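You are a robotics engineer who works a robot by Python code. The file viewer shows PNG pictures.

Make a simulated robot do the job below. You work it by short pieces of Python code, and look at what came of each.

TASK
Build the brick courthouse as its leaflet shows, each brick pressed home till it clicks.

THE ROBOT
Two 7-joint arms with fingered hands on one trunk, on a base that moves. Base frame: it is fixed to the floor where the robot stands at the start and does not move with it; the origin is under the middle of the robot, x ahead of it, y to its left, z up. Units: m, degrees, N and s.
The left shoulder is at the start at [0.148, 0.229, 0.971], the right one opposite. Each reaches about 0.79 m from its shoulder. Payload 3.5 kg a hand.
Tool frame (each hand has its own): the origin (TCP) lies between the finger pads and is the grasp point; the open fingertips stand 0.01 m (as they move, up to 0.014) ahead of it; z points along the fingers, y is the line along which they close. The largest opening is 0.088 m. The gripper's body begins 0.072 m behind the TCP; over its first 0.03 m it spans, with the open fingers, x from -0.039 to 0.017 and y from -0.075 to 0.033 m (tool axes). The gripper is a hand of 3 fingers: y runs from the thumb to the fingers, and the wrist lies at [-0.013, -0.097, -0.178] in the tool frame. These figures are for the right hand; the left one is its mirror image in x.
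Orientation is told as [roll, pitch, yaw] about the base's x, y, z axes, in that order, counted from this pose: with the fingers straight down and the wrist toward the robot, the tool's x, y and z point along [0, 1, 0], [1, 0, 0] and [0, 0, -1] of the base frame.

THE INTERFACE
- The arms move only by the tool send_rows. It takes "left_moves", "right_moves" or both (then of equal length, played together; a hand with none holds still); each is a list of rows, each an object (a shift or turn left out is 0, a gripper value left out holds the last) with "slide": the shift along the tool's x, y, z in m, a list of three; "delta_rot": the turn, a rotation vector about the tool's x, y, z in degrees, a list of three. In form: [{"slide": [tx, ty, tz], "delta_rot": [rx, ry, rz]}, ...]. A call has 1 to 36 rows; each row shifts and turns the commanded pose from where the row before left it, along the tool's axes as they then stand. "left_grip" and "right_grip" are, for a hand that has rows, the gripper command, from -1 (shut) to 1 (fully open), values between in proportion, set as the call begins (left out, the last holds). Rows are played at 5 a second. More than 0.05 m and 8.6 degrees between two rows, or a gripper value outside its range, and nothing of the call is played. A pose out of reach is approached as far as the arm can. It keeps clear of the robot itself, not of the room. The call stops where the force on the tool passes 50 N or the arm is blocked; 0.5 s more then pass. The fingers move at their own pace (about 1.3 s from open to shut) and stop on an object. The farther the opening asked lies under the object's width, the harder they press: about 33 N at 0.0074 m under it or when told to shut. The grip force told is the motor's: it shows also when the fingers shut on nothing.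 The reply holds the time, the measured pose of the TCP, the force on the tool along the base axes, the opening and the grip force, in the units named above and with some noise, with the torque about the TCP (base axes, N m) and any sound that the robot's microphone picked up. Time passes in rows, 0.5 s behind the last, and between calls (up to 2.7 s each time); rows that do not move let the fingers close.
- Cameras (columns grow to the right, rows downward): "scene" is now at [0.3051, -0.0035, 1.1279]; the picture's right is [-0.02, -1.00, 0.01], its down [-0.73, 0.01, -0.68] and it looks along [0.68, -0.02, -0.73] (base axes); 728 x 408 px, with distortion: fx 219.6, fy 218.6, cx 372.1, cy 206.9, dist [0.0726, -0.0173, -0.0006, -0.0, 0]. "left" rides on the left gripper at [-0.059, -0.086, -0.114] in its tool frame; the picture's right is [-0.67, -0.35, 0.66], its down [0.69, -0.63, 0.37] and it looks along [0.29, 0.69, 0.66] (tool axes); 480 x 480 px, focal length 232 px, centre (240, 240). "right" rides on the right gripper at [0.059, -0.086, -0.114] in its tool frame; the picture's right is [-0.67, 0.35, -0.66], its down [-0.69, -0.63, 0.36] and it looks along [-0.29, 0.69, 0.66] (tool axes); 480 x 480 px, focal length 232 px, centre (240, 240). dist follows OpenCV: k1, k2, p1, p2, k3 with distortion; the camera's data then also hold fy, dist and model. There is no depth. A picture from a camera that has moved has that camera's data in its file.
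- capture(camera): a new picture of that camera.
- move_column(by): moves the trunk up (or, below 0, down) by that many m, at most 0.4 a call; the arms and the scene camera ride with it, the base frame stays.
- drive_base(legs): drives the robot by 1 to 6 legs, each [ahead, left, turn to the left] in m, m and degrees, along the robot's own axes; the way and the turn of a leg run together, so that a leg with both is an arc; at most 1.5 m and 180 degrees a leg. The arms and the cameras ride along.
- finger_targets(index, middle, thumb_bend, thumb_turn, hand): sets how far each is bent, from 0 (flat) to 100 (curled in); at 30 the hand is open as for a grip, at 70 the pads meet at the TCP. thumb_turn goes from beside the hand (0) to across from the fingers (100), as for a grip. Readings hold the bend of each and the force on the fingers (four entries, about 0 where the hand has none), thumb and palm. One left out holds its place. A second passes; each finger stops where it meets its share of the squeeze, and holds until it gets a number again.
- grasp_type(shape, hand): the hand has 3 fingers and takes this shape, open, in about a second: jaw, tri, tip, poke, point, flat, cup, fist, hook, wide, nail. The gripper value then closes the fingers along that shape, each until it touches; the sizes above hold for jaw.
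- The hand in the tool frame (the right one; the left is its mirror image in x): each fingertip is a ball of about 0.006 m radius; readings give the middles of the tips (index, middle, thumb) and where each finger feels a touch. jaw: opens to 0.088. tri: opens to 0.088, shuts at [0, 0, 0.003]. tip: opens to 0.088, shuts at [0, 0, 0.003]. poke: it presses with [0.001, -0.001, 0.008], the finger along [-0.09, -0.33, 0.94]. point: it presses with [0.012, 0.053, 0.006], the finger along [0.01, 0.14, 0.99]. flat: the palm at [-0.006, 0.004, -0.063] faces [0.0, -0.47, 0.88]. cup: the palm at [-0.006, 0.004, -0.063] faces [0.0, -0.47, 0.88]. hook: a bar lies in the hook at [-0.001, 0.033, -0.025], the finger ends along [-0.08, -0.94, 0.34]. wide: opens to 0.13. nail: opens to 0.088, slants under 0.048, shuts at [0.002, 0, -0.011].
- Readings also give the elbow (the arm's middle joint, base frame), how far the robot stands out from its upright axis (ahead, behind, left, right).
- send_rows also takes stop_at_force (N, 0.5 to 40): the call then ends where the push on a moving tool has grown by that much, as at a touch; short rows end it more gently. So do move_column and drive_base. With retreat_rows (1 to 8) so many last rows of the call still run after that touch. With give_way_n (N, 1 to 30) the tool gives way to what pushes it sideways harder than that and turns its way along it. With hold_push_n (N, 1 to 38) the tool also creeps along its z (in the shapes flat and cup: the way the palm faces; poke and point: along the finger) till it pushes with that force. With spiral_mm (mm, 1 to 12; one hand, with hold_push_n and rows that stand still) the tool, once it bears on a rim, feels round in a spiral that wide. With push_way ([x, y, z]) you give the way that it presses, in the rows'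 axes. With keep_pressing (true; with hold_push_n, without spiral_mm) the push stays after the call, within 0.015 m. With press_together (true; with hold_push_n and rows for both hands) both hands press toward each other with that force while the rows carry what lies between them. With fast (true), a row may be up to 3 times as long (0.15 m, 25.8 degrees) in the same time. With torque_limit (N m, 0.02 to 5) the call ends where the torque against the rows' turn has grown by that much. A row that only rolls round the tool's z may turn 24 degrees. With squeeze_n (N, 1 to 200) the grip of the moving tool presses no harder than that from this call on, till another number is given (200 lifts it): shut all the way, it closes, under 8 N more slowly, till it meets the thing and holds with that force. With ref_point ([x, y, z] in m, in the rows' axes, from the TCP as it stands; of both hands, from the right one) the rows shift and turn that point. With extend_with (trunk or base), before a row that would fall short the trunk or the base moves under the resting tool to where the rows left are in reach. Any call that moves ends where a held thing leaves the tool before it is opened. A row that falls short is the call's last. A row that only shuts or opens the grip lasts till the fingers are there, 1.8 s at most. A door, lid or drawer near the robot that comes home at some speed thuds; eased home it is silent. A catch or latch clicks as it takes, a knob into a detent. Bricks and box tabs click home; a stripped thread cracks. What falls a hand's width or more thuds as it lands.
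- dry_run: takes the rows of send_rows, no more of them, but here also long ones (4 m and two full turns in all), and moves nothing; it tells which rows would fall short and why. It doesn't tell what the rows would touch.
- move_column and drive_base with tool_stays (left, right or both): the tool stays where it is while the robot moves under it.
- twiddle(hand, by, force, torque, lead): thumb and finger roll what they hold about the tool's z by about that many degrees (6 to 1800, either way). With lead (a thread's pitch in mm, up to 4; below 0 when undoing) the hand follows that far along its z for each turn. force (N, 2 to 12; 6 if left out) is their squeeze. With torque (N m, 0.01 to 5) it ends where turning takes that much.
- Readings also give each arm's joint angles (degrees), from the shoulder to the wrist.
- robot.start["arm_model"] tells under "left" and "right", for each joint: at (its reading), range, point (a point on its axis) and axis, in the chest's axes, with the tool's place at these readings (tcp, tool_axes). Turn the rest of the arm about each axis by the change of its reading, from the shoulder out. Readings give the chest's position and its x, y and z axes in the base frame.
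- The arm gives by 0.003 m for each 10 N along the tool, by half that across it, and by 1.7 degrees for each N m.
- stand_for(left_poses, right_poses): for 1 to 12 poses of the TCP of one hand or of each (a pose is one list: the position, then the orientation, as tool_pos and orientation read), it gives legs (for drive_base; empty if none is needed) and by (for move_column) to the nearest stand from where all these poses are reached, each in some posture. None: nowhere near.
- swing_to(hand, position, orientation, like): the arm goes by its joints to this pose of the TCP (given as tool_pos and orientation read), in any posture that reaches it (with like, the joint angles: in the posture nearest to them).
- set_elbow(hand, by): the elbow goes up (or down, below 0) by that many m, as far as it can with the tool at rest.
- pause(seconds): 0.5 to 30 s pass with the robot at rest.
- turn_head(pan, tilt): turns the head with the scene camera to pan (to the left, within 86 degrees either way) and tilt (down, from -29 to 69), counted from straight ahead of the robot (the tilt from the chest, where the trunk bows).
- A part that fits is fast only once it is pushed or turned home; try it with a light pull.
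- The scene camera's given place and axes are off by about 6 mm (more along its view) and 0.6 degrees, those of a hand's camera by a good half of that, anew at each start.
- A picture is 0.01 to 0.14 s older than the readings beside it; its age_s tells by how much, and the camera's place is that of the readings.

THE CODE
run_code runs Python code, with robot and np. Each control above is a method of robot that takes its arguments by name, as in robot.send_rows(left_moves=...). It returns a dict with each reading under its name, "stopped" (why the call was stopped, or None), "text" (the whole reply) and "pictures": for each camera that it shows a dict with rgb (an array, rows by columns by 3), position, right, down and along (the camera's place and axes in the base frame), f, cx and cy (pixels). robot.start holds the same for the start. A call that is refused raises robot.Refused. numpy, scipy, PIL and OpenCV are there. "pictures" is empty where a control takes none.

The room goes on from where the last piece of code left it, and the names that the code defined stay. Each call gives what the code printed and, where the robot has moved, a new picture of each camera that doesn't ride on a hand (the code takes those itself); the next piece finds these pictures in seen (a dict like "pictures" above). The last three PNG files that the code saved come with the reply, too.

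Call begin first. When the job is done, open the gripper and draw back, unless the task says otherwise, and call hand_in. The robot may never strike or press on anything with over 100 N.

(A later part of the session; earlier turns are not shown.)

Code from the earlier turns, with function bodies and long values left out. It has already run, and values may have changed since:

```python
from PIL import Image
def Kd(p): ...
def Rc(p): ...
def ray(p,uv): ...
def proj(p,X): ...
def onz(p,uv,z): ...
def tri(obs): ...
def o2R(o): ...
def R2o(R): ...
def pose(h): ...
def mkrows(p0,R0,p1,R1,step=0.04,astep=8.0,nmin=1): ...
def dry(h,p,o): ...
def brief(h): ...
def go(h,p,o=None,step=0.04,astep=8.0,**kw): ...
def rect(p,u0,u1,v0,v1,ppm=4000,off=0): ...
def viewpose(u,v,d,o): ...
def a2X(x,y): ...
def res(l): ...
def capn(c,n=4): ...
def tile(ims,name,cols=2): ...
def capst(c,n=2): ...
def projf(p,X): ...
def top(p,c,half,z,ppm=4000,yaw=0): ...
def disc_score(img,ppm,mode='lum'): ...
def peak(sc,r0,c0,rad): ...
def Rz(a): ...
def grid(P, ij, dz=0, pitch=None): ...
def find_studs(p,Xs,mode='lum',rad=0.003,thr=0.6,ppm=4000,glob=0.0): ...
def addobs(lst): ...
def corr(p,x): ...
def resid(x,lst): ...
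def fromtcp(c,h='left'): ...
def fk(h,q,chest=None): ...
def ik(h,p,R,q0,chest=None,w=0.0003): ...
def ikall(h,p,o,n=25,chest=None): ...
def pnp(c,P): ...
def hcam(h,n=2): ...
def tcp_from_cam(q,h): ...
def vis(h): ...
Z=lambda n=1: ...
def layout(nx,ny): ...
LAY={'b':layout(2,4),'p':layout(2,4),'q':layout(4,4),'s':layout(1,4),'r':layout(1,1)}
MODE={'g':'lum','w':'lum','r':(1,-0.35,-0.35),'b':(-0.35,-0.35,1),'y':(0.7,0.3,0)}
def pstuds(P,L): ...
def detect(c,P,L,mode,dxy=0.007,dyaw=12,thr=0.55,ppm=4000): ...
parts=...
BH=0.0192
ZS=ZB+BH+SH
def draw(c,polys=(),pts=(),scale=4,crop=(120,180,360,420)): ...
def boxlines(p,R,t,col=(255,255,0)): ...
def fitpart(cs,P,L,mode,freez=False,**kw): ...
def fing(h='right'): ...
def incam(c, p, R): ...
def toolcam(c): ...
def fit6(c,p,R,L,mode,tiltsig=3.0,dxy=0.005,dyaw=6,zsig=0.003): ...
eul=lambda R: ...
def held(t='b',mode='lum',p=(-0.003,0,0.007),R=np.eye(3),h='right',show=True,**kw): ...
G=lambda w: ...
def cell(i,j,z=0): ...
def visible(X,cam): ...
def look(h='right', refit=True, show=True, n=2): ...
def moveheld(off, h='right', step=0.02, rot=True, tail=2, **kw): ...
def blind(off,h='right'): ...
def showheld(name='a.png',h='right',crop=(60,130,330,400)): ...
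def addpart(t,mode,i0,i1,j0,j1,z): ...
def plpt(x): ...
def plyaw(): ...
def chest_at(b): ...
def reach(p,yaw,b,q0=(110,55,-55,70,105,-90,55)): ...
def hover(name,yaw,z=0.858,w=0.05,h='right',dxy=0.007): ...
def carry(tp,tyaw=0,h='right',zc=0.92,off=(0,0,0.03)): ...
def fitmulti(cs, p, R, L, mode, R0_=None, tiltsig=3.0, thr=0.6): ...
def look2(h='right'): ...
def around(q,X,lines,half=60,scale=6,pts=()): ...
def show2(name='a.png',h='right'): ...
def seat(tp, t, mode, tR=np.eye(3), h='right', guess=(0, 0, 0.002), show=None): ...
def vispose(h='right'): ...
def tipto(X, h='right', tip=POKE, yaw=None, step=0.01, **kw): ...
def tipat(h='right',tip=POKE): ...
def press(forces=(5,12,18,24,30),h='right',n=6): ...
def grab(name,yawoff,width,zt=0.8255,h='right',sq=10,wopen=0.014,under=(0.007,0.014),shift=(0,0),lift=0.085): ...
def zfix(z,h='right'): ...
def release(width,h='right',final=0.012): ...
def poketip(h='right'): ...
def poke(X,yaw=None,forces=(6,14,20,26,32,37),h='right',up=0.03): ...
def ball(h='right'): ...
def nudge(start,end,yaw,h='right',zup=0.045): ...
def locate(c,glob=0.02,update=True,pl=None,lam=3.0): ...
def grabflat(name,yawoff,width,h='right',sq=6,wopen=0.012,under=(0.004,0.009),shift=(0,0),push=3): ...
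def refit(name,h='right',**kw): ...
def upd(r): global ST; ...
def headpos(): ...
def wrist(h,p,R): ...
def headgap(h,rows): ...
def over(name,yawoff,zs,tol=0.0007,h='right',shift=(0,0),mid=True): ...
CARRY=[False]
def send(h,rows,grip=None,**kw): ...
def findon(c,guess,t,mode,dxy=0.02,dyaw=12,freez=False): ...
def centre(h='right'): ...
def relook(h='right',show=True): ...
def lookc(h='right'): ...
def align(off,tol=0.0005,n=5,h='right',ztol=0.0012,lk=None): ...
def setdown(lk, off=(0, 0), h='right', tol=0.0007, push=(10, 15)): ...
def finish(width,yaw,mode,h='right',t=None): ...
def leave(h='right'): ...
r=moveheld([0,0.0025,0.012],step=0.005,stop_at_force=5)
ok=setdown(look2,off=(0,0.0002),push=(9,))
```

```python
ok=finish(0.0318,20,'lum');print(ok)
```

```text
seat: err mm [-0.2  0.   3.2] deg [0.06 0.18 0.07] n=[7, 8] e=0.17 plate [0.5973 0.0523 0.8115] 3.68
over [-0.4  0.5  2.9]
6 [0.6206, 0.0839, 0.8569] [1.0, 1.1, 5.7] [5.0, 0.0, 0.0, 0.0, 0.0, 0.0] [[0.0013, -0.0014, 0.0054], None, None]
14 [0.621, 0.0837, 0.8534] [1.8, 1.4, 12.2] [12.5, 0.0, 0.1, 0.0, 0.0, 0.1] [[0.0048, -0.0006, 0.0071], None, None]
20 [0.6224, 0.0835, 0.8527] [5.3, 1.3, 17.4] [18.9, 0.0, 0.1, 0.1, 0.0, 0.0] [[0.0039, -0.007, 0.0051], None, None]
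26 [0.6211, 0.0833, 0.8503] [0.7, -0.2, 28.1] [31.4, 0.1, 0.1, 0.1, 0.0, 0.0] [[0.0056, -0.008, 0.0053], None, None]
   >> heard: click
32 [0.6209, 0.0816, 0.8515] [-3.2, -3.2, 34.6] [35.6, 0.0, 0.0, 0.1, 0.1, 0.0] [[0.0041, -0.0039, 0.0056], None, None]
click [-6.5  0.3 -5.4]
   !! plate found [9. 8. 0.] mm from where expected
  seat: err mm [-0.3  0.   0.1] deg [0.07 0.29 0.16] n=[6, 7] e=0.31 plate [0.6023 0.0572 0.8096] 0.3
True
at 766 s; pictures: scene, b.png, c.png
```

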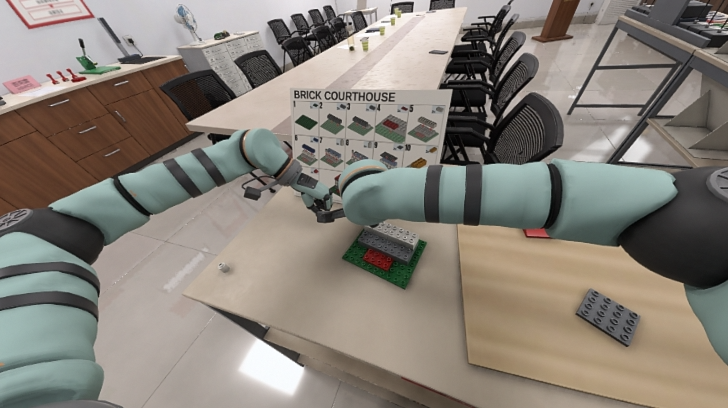

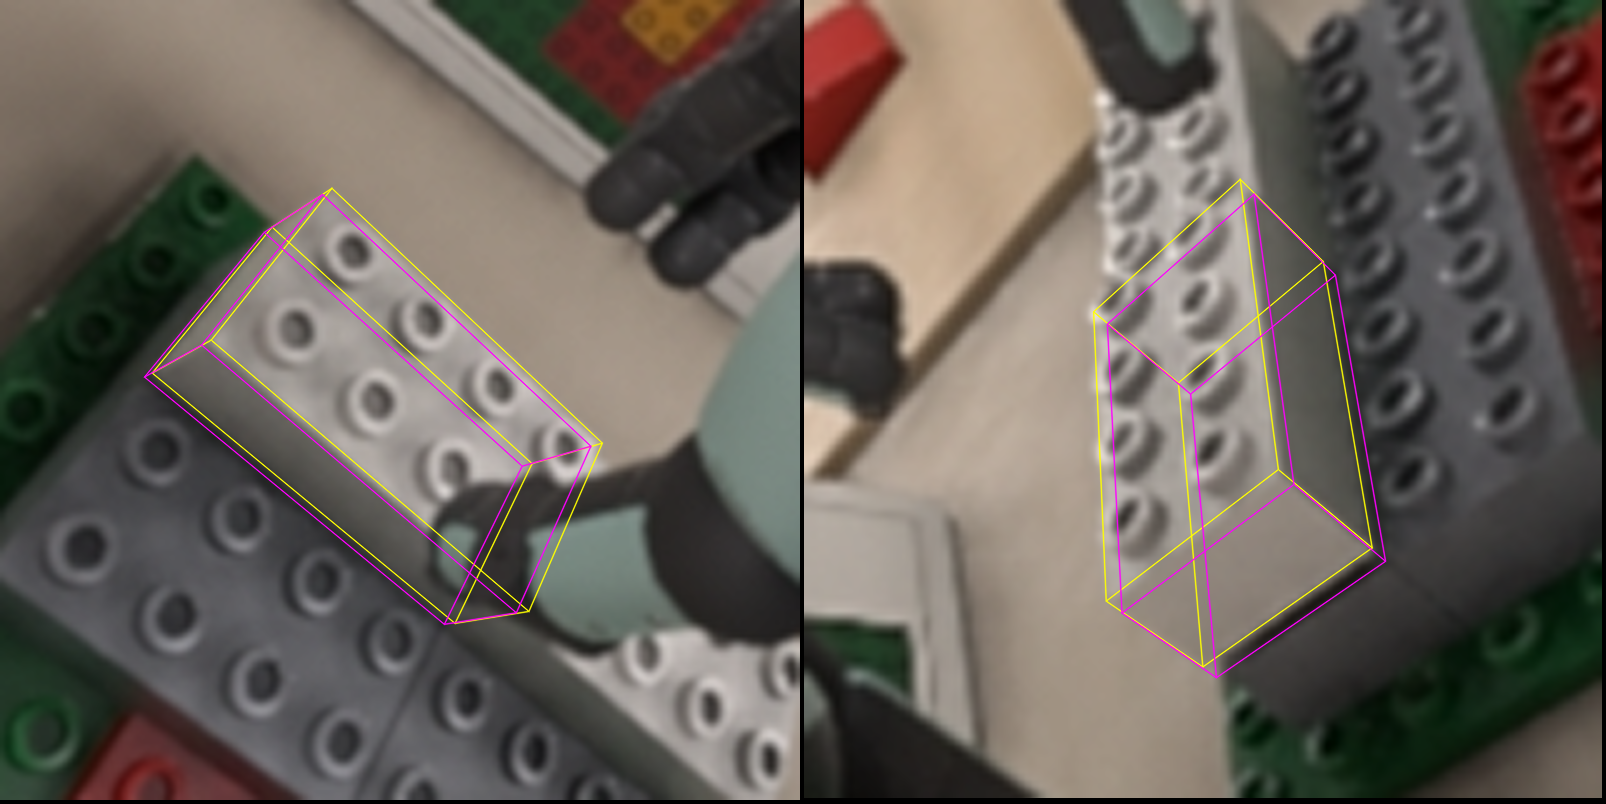

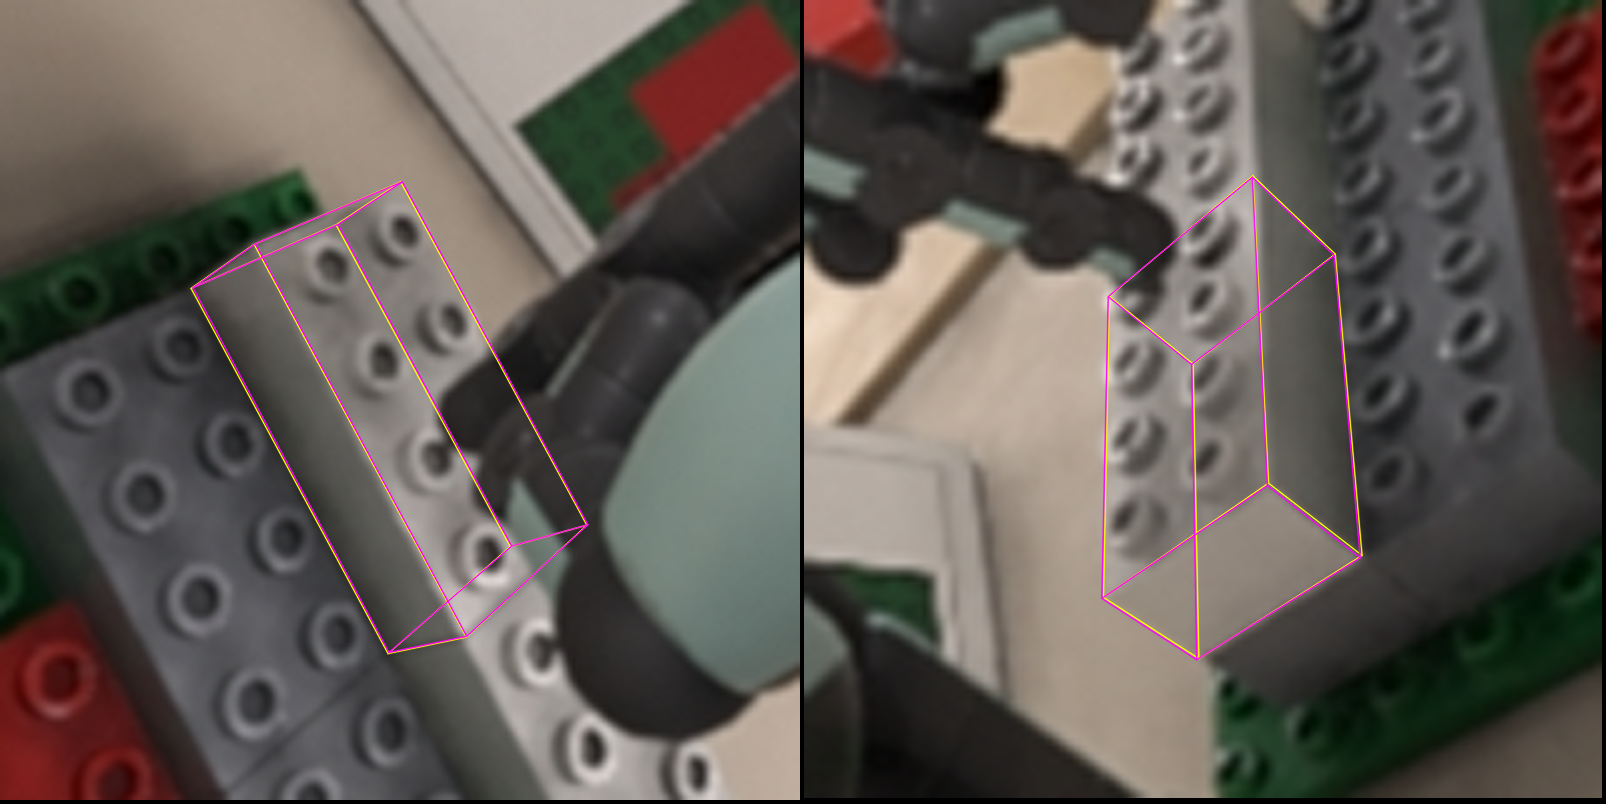

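```python
addpart('b','lum',1,4,5,6,2*BH);leave()
p,R=pose('right');go('right',[p[0],p[1],0.94]);go('right',[0.72,-0.25,0.94],[0,0,0])
for nm,y in (('B1',-59),('B1',31),('B2',26.5),('Y',29.8),('S1',-66),('S1',23.8),('S2',37),('S2',-53),('Q2',-30),('Q1',-18)):
    P=parts[nm][2];print(nm,y,dry('right',[P[0],P[1],0.826],[0,0,y]))
```

```text
B1 -59 every row is in reach
right fingertips at the last pose, as now bent (base frame): [[0.898, -0.473, 0.824], [0.888, -0.482, 0.824], [0.844, -0.392, 0.826]]
B1 31 every row is in reach
right fingertips at the last pose, as now bent (base frame): [[0.908, -0.406, 0.824], [0.918, -0.417, 0.824], [0.827, -0.461, 0.826]]
B2 26.5 every row is in reach
right fingertips at the last pose, as now bent (base frame): [[0.94, -0.472, 0.825], [0.949, -0.483, 0.825], [0.855, -0.52, 0.826]]
Y 29.8 every row is in reach
right fingertips at the last pose, as now bent (base frame): [[0.799, -0.514, 0.824], [0.809, -0.525, 0.824], [0.717, -0.566, 0.826]]
S1 -66 every row is in reach
right fingertips at the last pose, as now bent (base frame): [[0.85, -0.263, 0.824], [0.838, -0.272, 0.824], [0.806, -0.177, 0.826]]
S1 23.8 every row is in reach
right fingertips at the last pose, as now bent (base frame): [[0.867, -0.199, 0.824], [0.875, -0.21, 0.824], [0.78, -0.242, 0.826]]
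S2 37 right hand would fall short: row 9 (row 9: the arm is stretched; short by 0.027 m and 3.0 degrees; the last pose is in reach with the trunk moved by -0.05 m; with extend_with the robot looks for a place from which the rows are in reach)
right fingertips at the last pose, as now bent (base frame): [[1.016, -0.409, 0.825], [1.027, -0.418, 0.825], [0.941, -0.471, 0.827]]
S2 -53 right hand would fall short: row 9 (row 9: the arm is stretched; short by 0.019 m and 3.0 degrees; the last pose is in reach with the trunk moved by -0.05 m; with extend_with the robot looks for a place from which the rows are in reach)
right fingertips at the last pose, as now bent (base frame): [[1.014, -0.476, 0.825], [1.004, -0.487, 0.825], [0.951, -0.401, 0.827]]
Q2 -30 every row is in reach
right fingertips at the last pose, as now bent (base frame): [[0.944, -0.321, 0.824], [0.938, -0.334, 0.824], [0.856, -0.276, 0.826]]
Q1 -18 every row is in reach
right fingertips at the last pose, as now bent (base frame): [[0.706, -0.341, 0.824], [0.703, -0.355, 0.824], [0.611, -0.316, 0.825]]
at 771 s; pictures: scene
```

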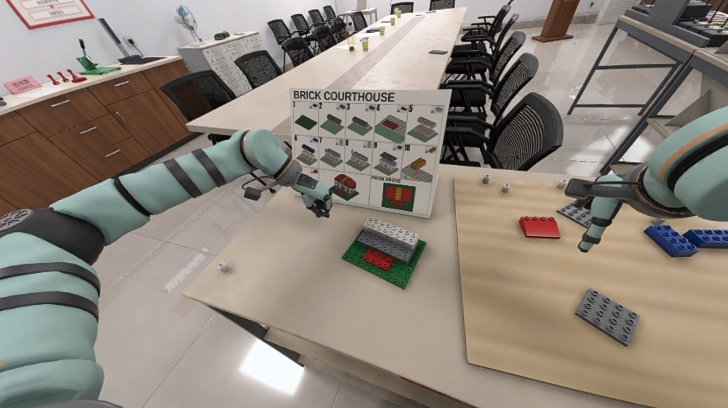

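```python
c=hover('B2',26.5,z=0.865,w=0.046,dxy=0.01)
P=parts['B2'][2]
r=fitpart([c],parts['B1'][2],LAY['b'],MODE['b'],dxy=0.01);print(r)
Image.fromarray(draw(c,boxlines(np.array(P[:3]),Rz(P[3]),'b'),scale=3,crop=(0,60,420,480))).save('b.png')
```

```text
B2 (array([ 0.8978, -0.5033,  0.8305, 25.4418]), [3], 0.11680723454299925) right p=[ 0.9021 -0.4985  0.8634] o=[0.0, 0.1, 26.8] F=[-0.5, 0.3, -0.2] M=[0.02, 0.02, 0.01] open=0.0452 gf=0.0 j=[81.2, 78.2, -67.0, 61.6, 120.8, -57.9, -0.6] stop=None
(array([  0.8753,  -0.4327,   0.8305, -59.4975]), [8], 0.07397350411936426)
at 778 s; pictures: scene, b.png
```

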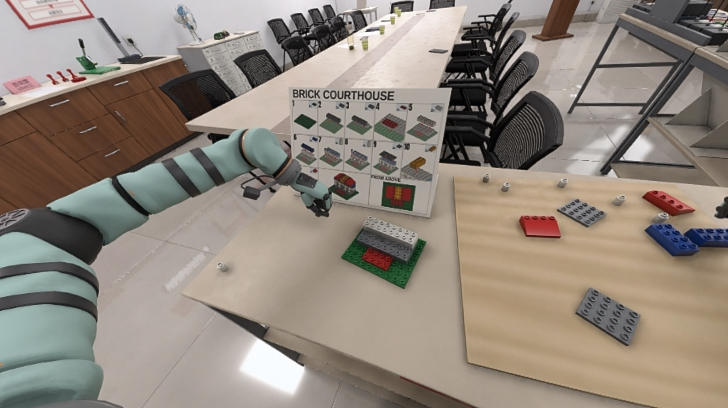

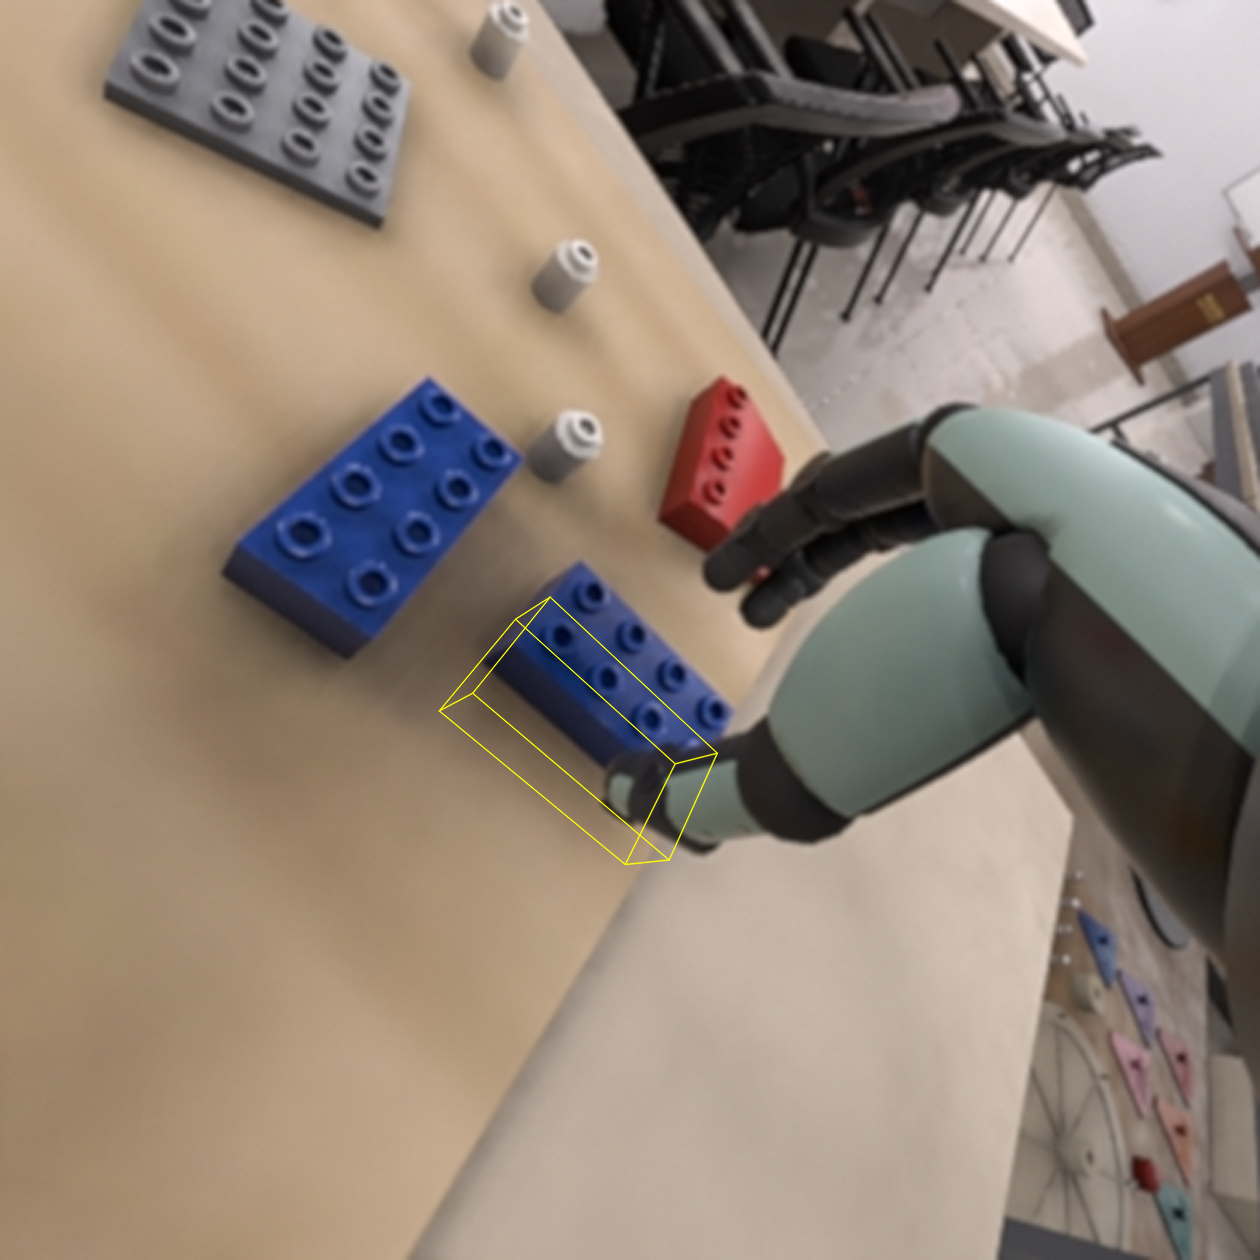

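```python
parts['B1']=('b','b',list(r[0]))
P=np.array(parts['B2'][2]);P[:3]+=Rz(P[3])@[0.016,0,0]
r=fitpart([c],P,LAY['b'],MODE['b'],dxy=0.005);print(r);P=r[0];parts['B2']=('b','b',list(P))
px=lambda u,v,s=3,x0=0,y0=60:np.array([(u+0.5)/s-0.5+x0,(v+0.5)/s-0.5+y0])
for uv in ((587,426),(583,252),(513,14)):print(onz(c,px(*uv),ZS))
S=np.array([onz(c,px(*uv),ZS) for uv in((737,397),(731,425),(724,456),(715,490))]);print(S,S.mean(0),np.degrees(np.arctan2(*(S[0]-S[3])[1::-1])))
Image.fromarray(draw(c,boxlines(np.array(P[:3]),Rz(P[3]),'b'),scale=3,crop=(0,60,420,480))).save('c.png')
```

```text
(array([ 0.9122, -0.4965,  0.8305, 25.1943]), [7], 0.09747769839227276)
[ 0.9322 -0.4257  0.8305]
[ 0.9642 -0.3658  0.8305]
[ 0.9873 -0.2654  0.8305]
[[ 1.0056 -0.4245  0.8305]
 [ 0.9947 -0.4345  0.8305]
 [ 0.9832 -0.4448  0.8305]
 [ 0.971  -0.4551  0.8305]] [ 0.9886 -0.4397  0.8305] 41.51647722225649
at 778 s; pictures: c.png
```

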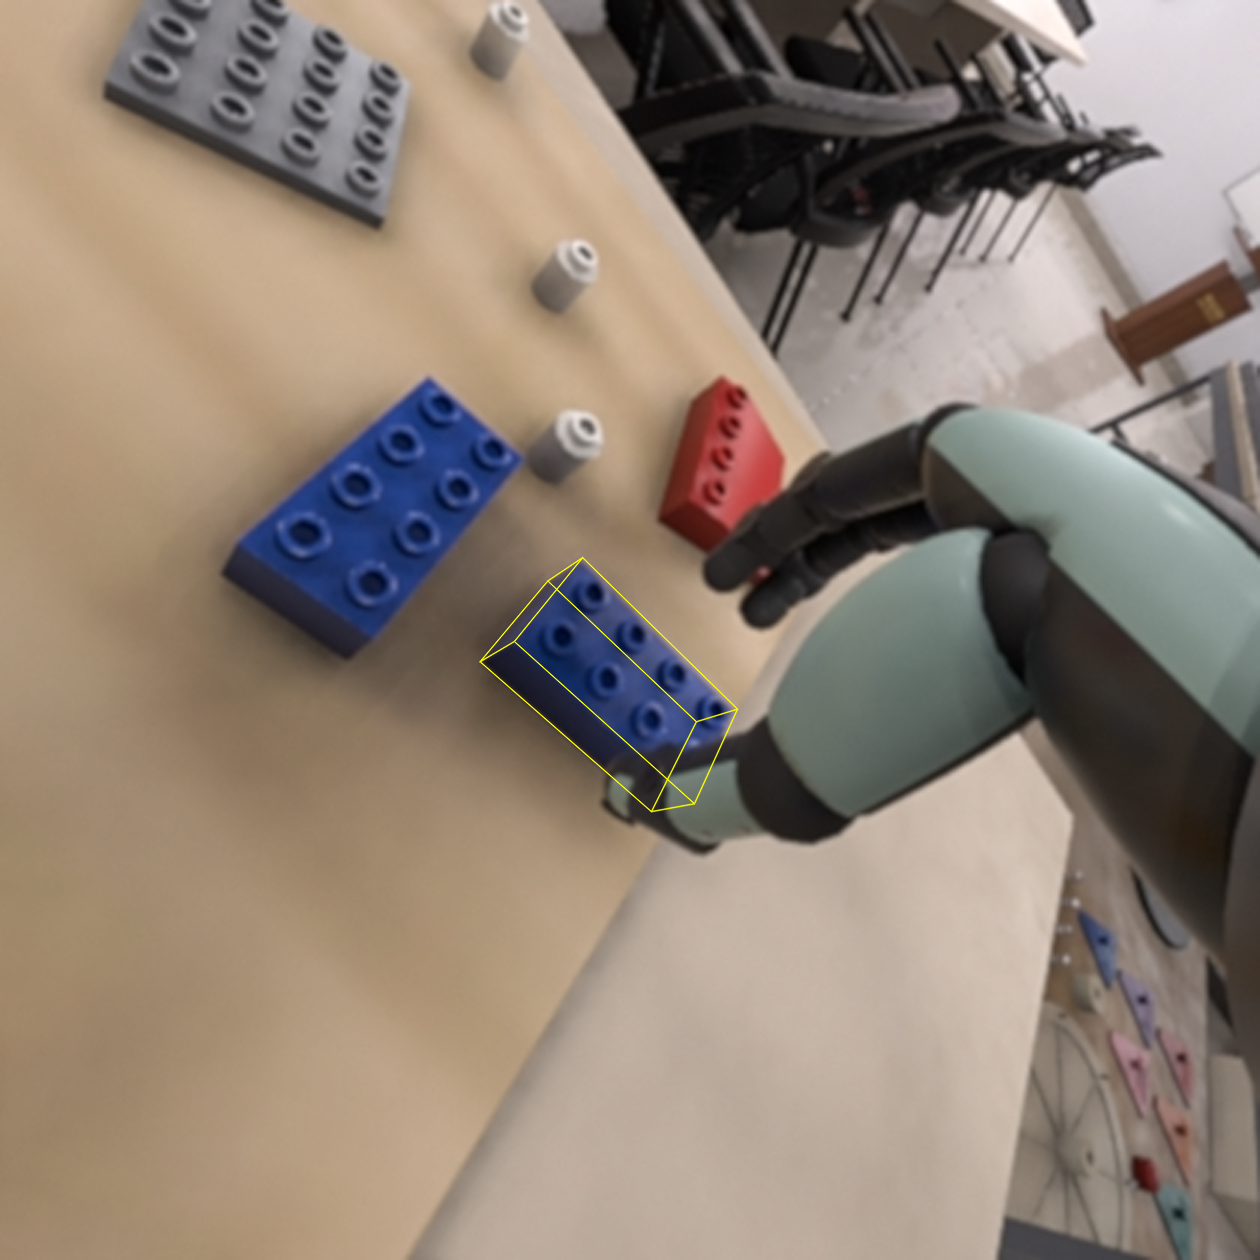

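```python
parts['S2']=('s','r',[0.9886,-0.4397,ZS,-48.5])
c=grab('B2',0,0.0318,sq=9,under=(0.006,0.012))
if c is not None:
    CARRY[0]=True
    if carry(cell(6.5,5.5,3*BH),0,zc=0.935):
        look2();show2('b.png')
```

```text
fit (array([ 0.9117, -0.4966,  0.8305, 25.1789]), [7], 0.16321231429303912) [ 0.9098 -0.4979  0.844 ]
fit (array([ 0.9113, -0.4977,  0.8305, 25.3933]), [6], 0.13551081796933553) [ 0.911  -0.4973  0.8254]
before closing [ 0.109  -0.4562  5.0973] [0.3  0.2  0.49]
right p=[ 0.9111 -0.4973  0.8254] o=[-0.3, -0.2, 24.9] F=[0.2, -0.1, -0.1] M=[0.01, 0.03, 0.0] open=0.0286 gf=9.3 j=[78.4, 74.2, -67.1, 58.0, 117.9, -53.3, -1.6] stop=None
held (array([ 0.0007, -0.0007,  0.0044]), array([-0.57,  0.01,  0.98]), 5, 0.09) open 0.0286 gf 9.0 ff=[4.6, 2.4, 0.1, 0.0, 7.0, 0.1] tips=[[0.0055, 0.0195, 0.0034], [-0.0086, 0.0203, 0.003], [-0.0002, -0.0204, 0.0021]] touch=[[0.0052, 0.0163, 0.0034], [-0.0088, 0.0158, 0.0028], [0.0, -0.0157, 0.0021]]
right p=[0.6352 0.0251 0.8943] o=[0.5, 0.0, -0.8] F=[-0.3, 0.0, 0.3] M=[-0.02, 0.0, 0.01] open=0.0283 gf=8.9 j=[122.6, 18.7, -90.9, 87.5, 103.4, -101.8, 142.5] stop=None
err mm [-1.9  0.5 32.7] deg [ 0.54  0.76 -1.22] | hand [-0.9  0.   6.1] [-0.12  1.18 -0.04] n=5 e=0.12 | plate [0.6033 0.0561 0.8103] [-0.15  0.43  0.4 ] n=47 e=0.27
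  two views: err mm [-1.9  0.5 32.7] deg [ 0.56  0.79 -1.21] n=[5, 0] e=0.12 (left plate n=52 e=0.25)
at 794 s; pictures: scene, b.png
```

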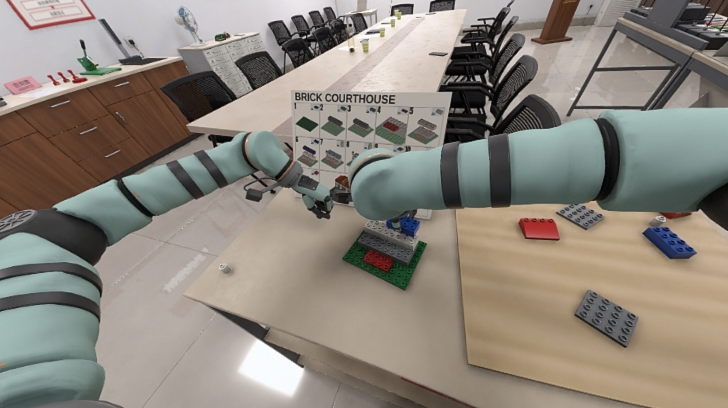

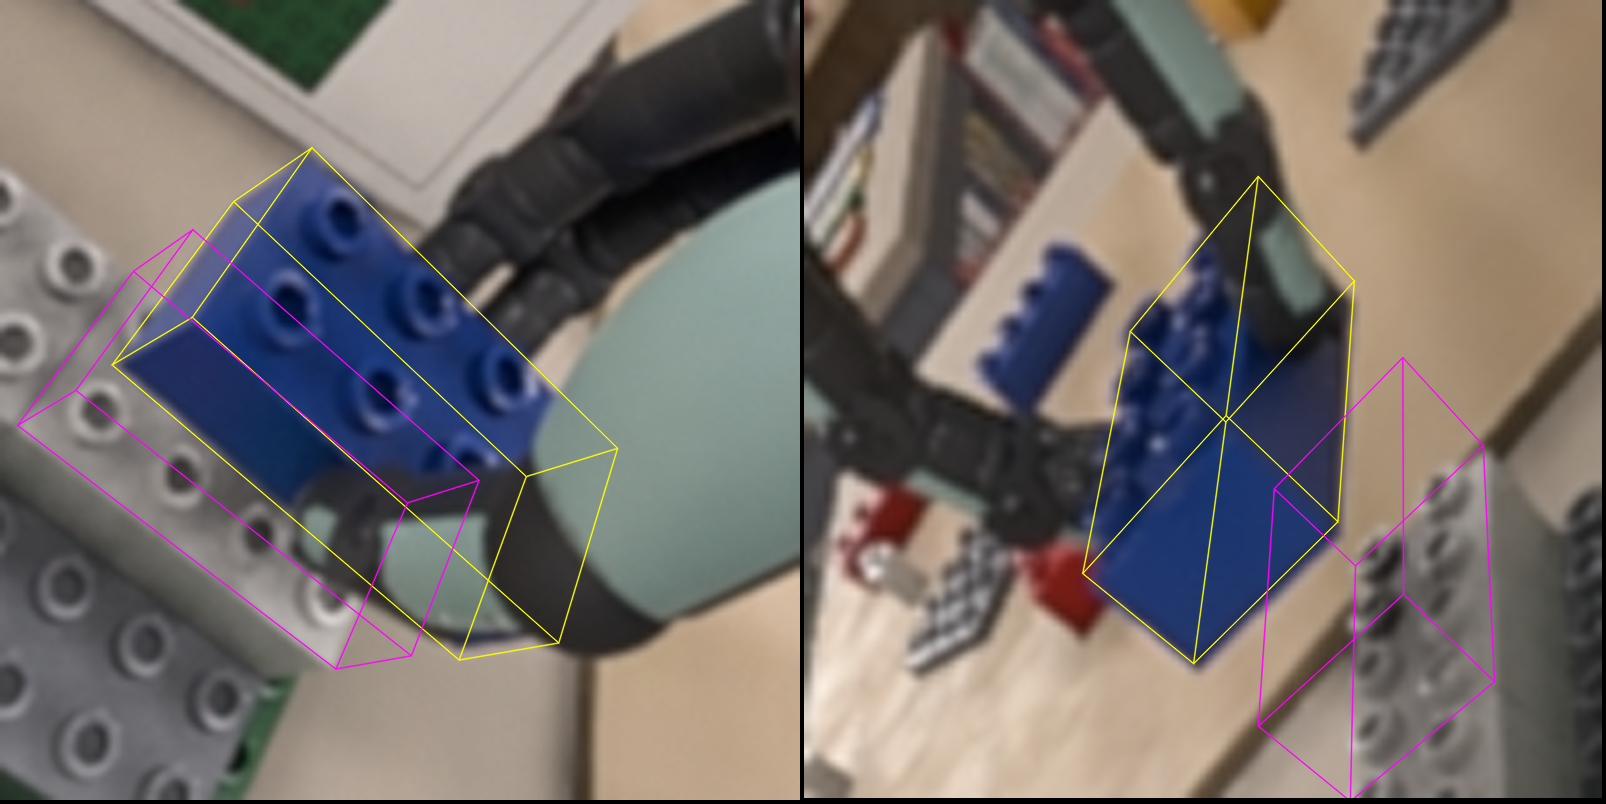

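```python
print(brief('left'))
print(dry('left',[0.605,0.205,0.885],[0,0,-65]))
go('left',[0.605,0.205,0.885],[0,0,-65],step=0.015);send('left',Z(2))
lookc()
r=moveheld([0,0,0.012],step=0.005,stop_at_force=5);print(r['stopped'])
lookc();look2();show2('b.png')
```

```text
left p=[0.5989 0.2253 0.8522] o=[0.1, 0.4, -65.1] F=[0.5, -0.6, -0.1] M=[-0.01, 0.04, 0.02] open=0.0808 gf=0.1 j=[63.4, 82.2, -47.3, 92.9, -82.5, 78.2, 98.9] stop=None
every row is in reach
left fingertips at the last pose, as now bent (base frame): [[0.599, 0.206, 0.933], [0.61, 0.214, 0.934], [0.598, 0.184, 0.901]]
err mm [-1.8  0.4 32.9] deg [ 0.75  0.63 -1.09] | hand [-1.   0.   6.2] [-0.02  0.96  0.05] n=5 e=0.13 | plate [0.6035 0.0561 0.8101] [-0.26  0.33  0.35] n=47 e=0.27
  centred: err mm [-1.3  0.1 32.4] [ 0.75  0.63 -1.09] hand [-0.6 -0.3  5.7]
None
err mm [-0.3  0.1 11.8] deg [-0.05 -0.01 -0.16] | hand [-1.   0.1  6.3] [0.   1.12 0.02] n=5 e=0.17 | plate [0.602  0.0572 0.8107] [-0.05  0.43  0.48] n=43 e=0.27
  centred: err mm [ 0.1 -0.3 11.2] [-0.05 -0.01 -0.16] hand [-0.6 -0.3  5.7]
err mm [-0.3  0.1 11.8] deg [-0.06 -0.03 -0.17] | hand [-1.   0.1  6.3] [-0.01  1.1   0.01] n=5 e=0.17 | plate [0.6019 0.0572 0.8107] [-0.05  0.44  0.48] n=43 e=0.26
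  two views: err mm [ 1.2 -0.7 10.1] deg [-0.33 -1.04 -0.07] n=[5, 4] e=0.30 (left plate n=44 e=0.24)
at 798 s; pictures: scene, b.png
```

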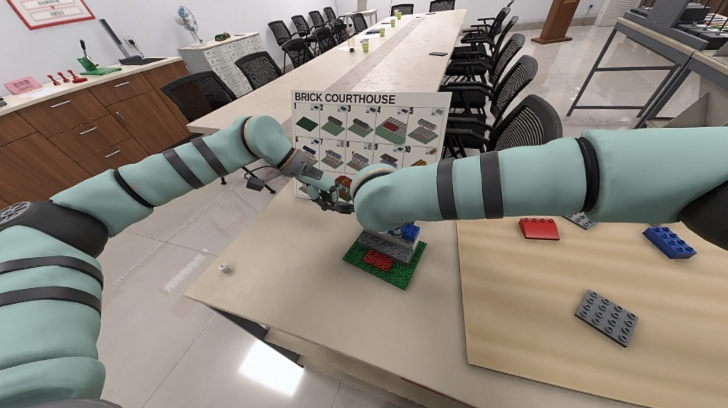

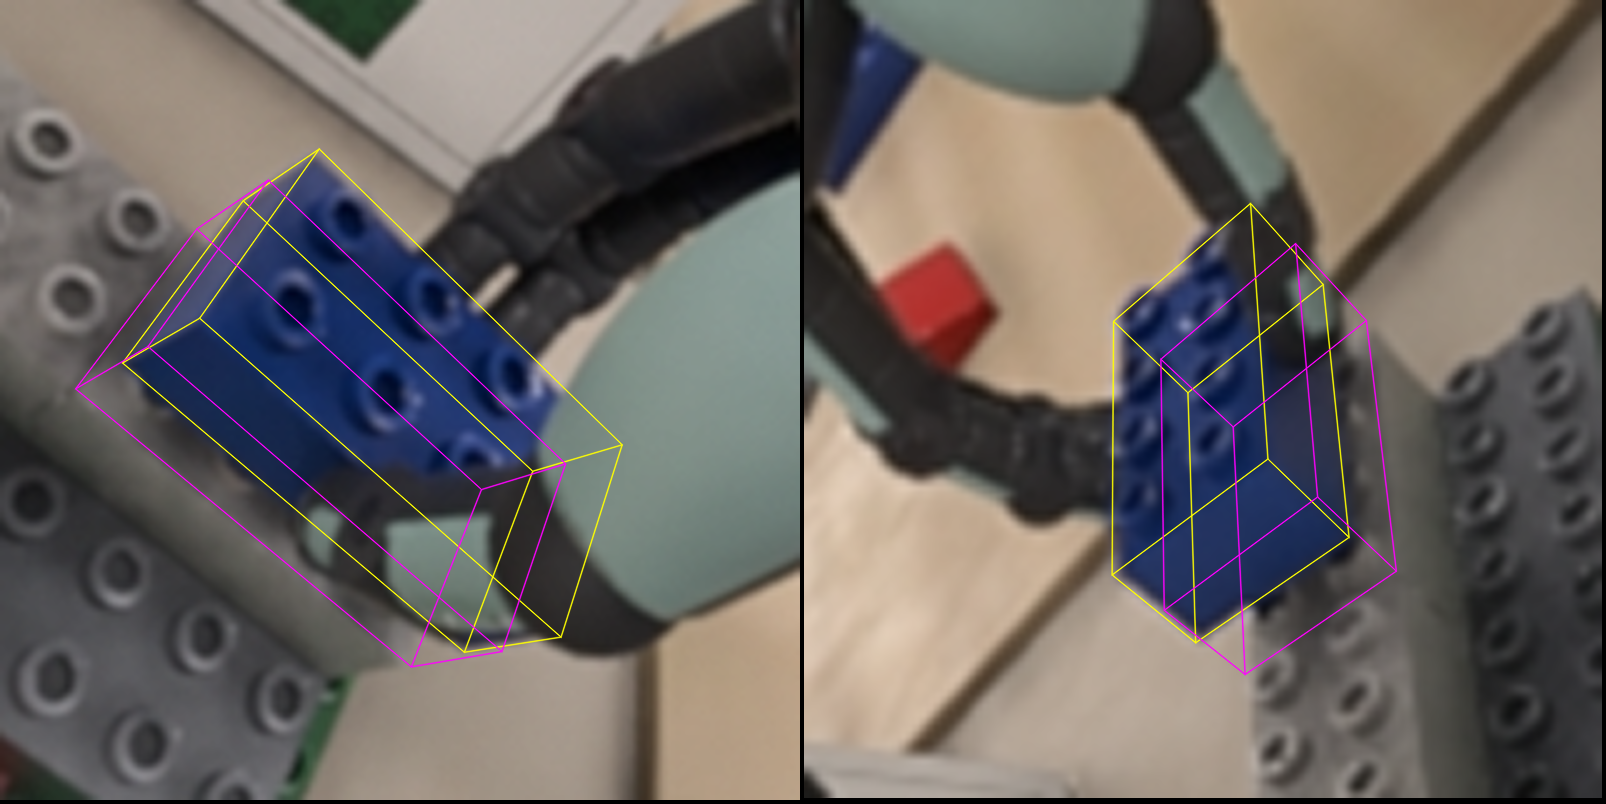

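```python
ok=setdown(look2,off=(0,0),push=(9,));print(ok);show2('b.png')
```

```text
err mm [-0.2 -0.  11.7] deg [-0.1  -0.02 -0.19] | hand [-0.9 -0.   6.2] [-0.05  1.11 -0.01] n=5 e=0.17 | plate [0.602  0.0572 0.8107] [-0.05  0.43  0.48] n=43 e=0.26
  two views: err mm [ 1.2 -0.7 10.1] deg [-0.37 -0.93 -0.09] n=[5, 4] e=0.33 (left plate n=44 e=0.24)
err mm [-0.8  0.6  7.5] deg [-0.31  1.15  0.06] | hand [-0.6 -0.1  5.8] [-0.78  1.41  0.21] n=5 e=0.17 | plate [0.6024 0.0568 0.8102] [-0.07  0.55  0.27] n=40 e=0.26
  two views: err mm [ 0.5 -0.1  5.8] deg [-0.74  0.51 -0.16] n=[5, 4] e=0.28 (left plate n=41 e=0.22)
err mm [-0.4  0.2  4. ] deg [-0.61  0.91 -0.58] | hand [-0.1 -0.6  5.6] [-1.12  1.27 -0.25] n=5 e=0.13 | plate [0.6021 0.0571 0.8103] [-0.11  0.56  0.44] n=42 e=0.26
  two views: err mm [ 0.3 -0.2  3. ] deg [-0.53  0.1  -0.57] n=[5, 3] e=0.18 (left plate n=43 e=0.21)
  with known height: err mm [-0.1  0.1  3.6]
[-2.0, -0.2, 5.0] 8.7
9 [-1.2, 0.1, 6.5] 9.1
err mm [-0.2  0.2  3.5] deg [-0.02  0.37 -0.11] | hand [ 0.2 -0.7  6. ] [-0.54  0.89  0.23] n=4 e=0.10 | plate [0.6027 0.0567 0.8098] [-0.12  0.72  0.55] n=43 e=0.29
  two views: err mm [ 0.2 -0.2  2.8] deg [-0.28  0.08 -0.46] n=[5, 3] e=0.22 (left plate n=42 e=0.22)
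True
at 802 s; pictures: scene, b.png
```

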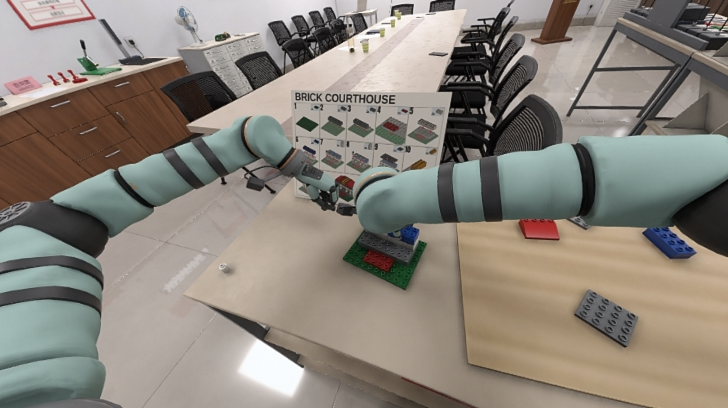

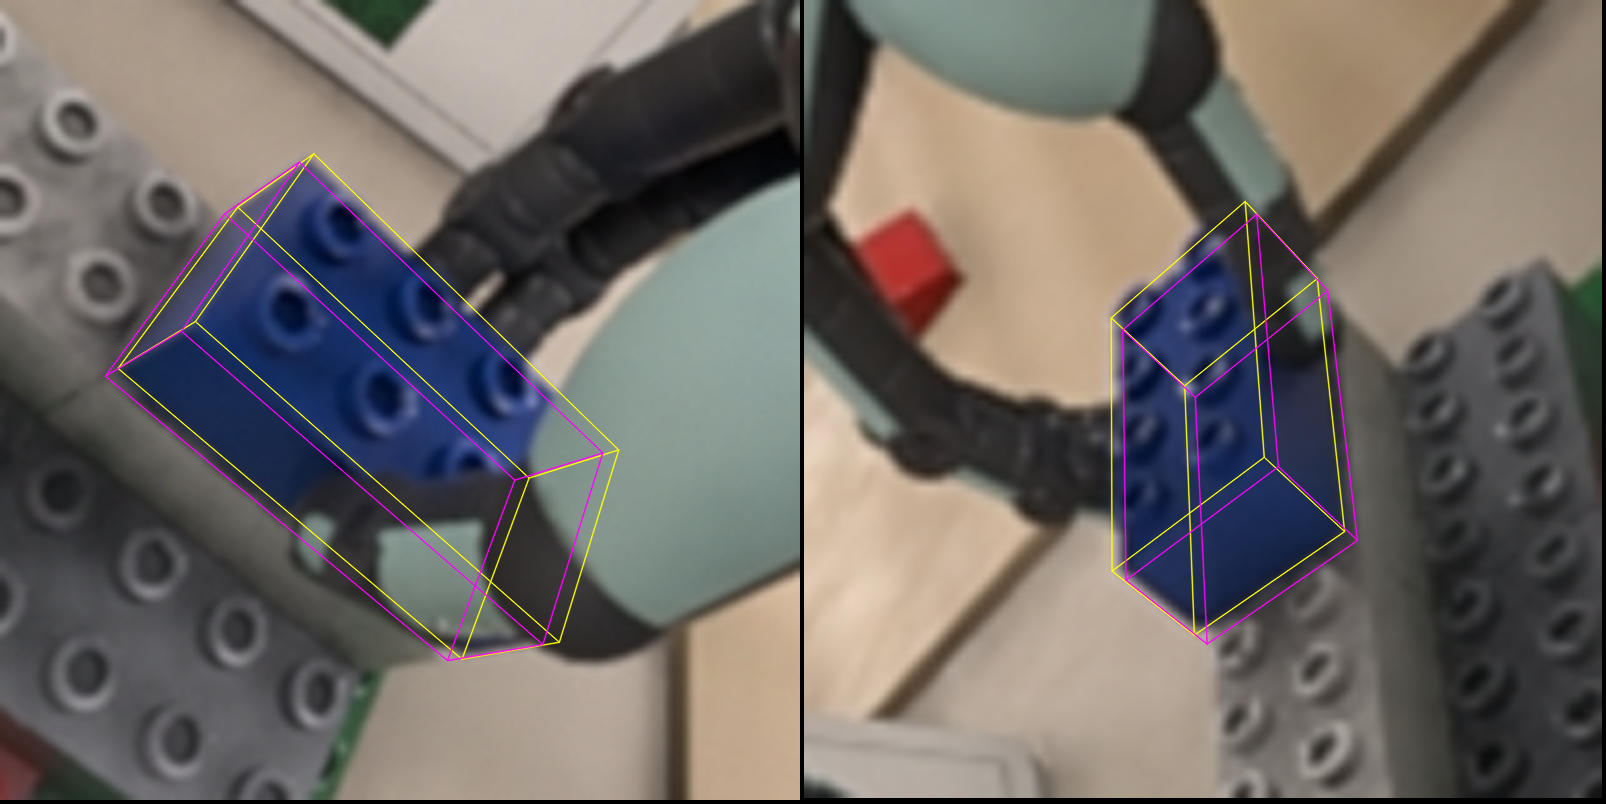

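```python
ok=finish(0.0318,10,MODE['b']);print(ok)
```

```text
seat: err mm [ 0.3 -0.2  2.8] deg [-0.   -0.53  0.23] n=[6, 4] e=0.16 plate [0.6023 0.0558 0.8099] 0.61
over [-0.8  0.2  2.9]
6 [0.631, 0.0226, 0.8759] [1.4, -1.0, 3.6] [5.6, 0.0, 0.0, 0.0, 0.0, 0.1] [[0.0034, -0.0002, 0.0059], None, None]
14 [0.6307, 0.0219, 0.8739] [-0.4, -0.4, 14.2] [14.6, 0.0, 0.0, 0.0, 0.0, 0.1] [[0.0041, -0.0002, 0.0071], None, None]
20 [0.63, 0.0226, 0.8733] [-2.6, -0.7, 19.8] [20.2, 0.1, 0.0, 0.1, 0.1, 0.1] [[0.0046, 0.0009, 0.0084], None, None]
   >> heard: click
26 [0.6302, 0.0217, 0.8719] [-1.3, -1.4, 24.4] [25.3, 0.0, 0.0, 0.0, 0.0, 0.0] [[0.0043, 0.0041, 0.008], None, None]
click [-5.3  0.3 -7.3]
  seat: err mm [ 0.1  0.1 -0. ] deg [-0.48 -0.72 -0.24] n=[6, 4] e=0.20 plate [0.6058 0.0558 0.8095] 1.62
True
at 817 s; pictures: scene, b.png, c.png
```

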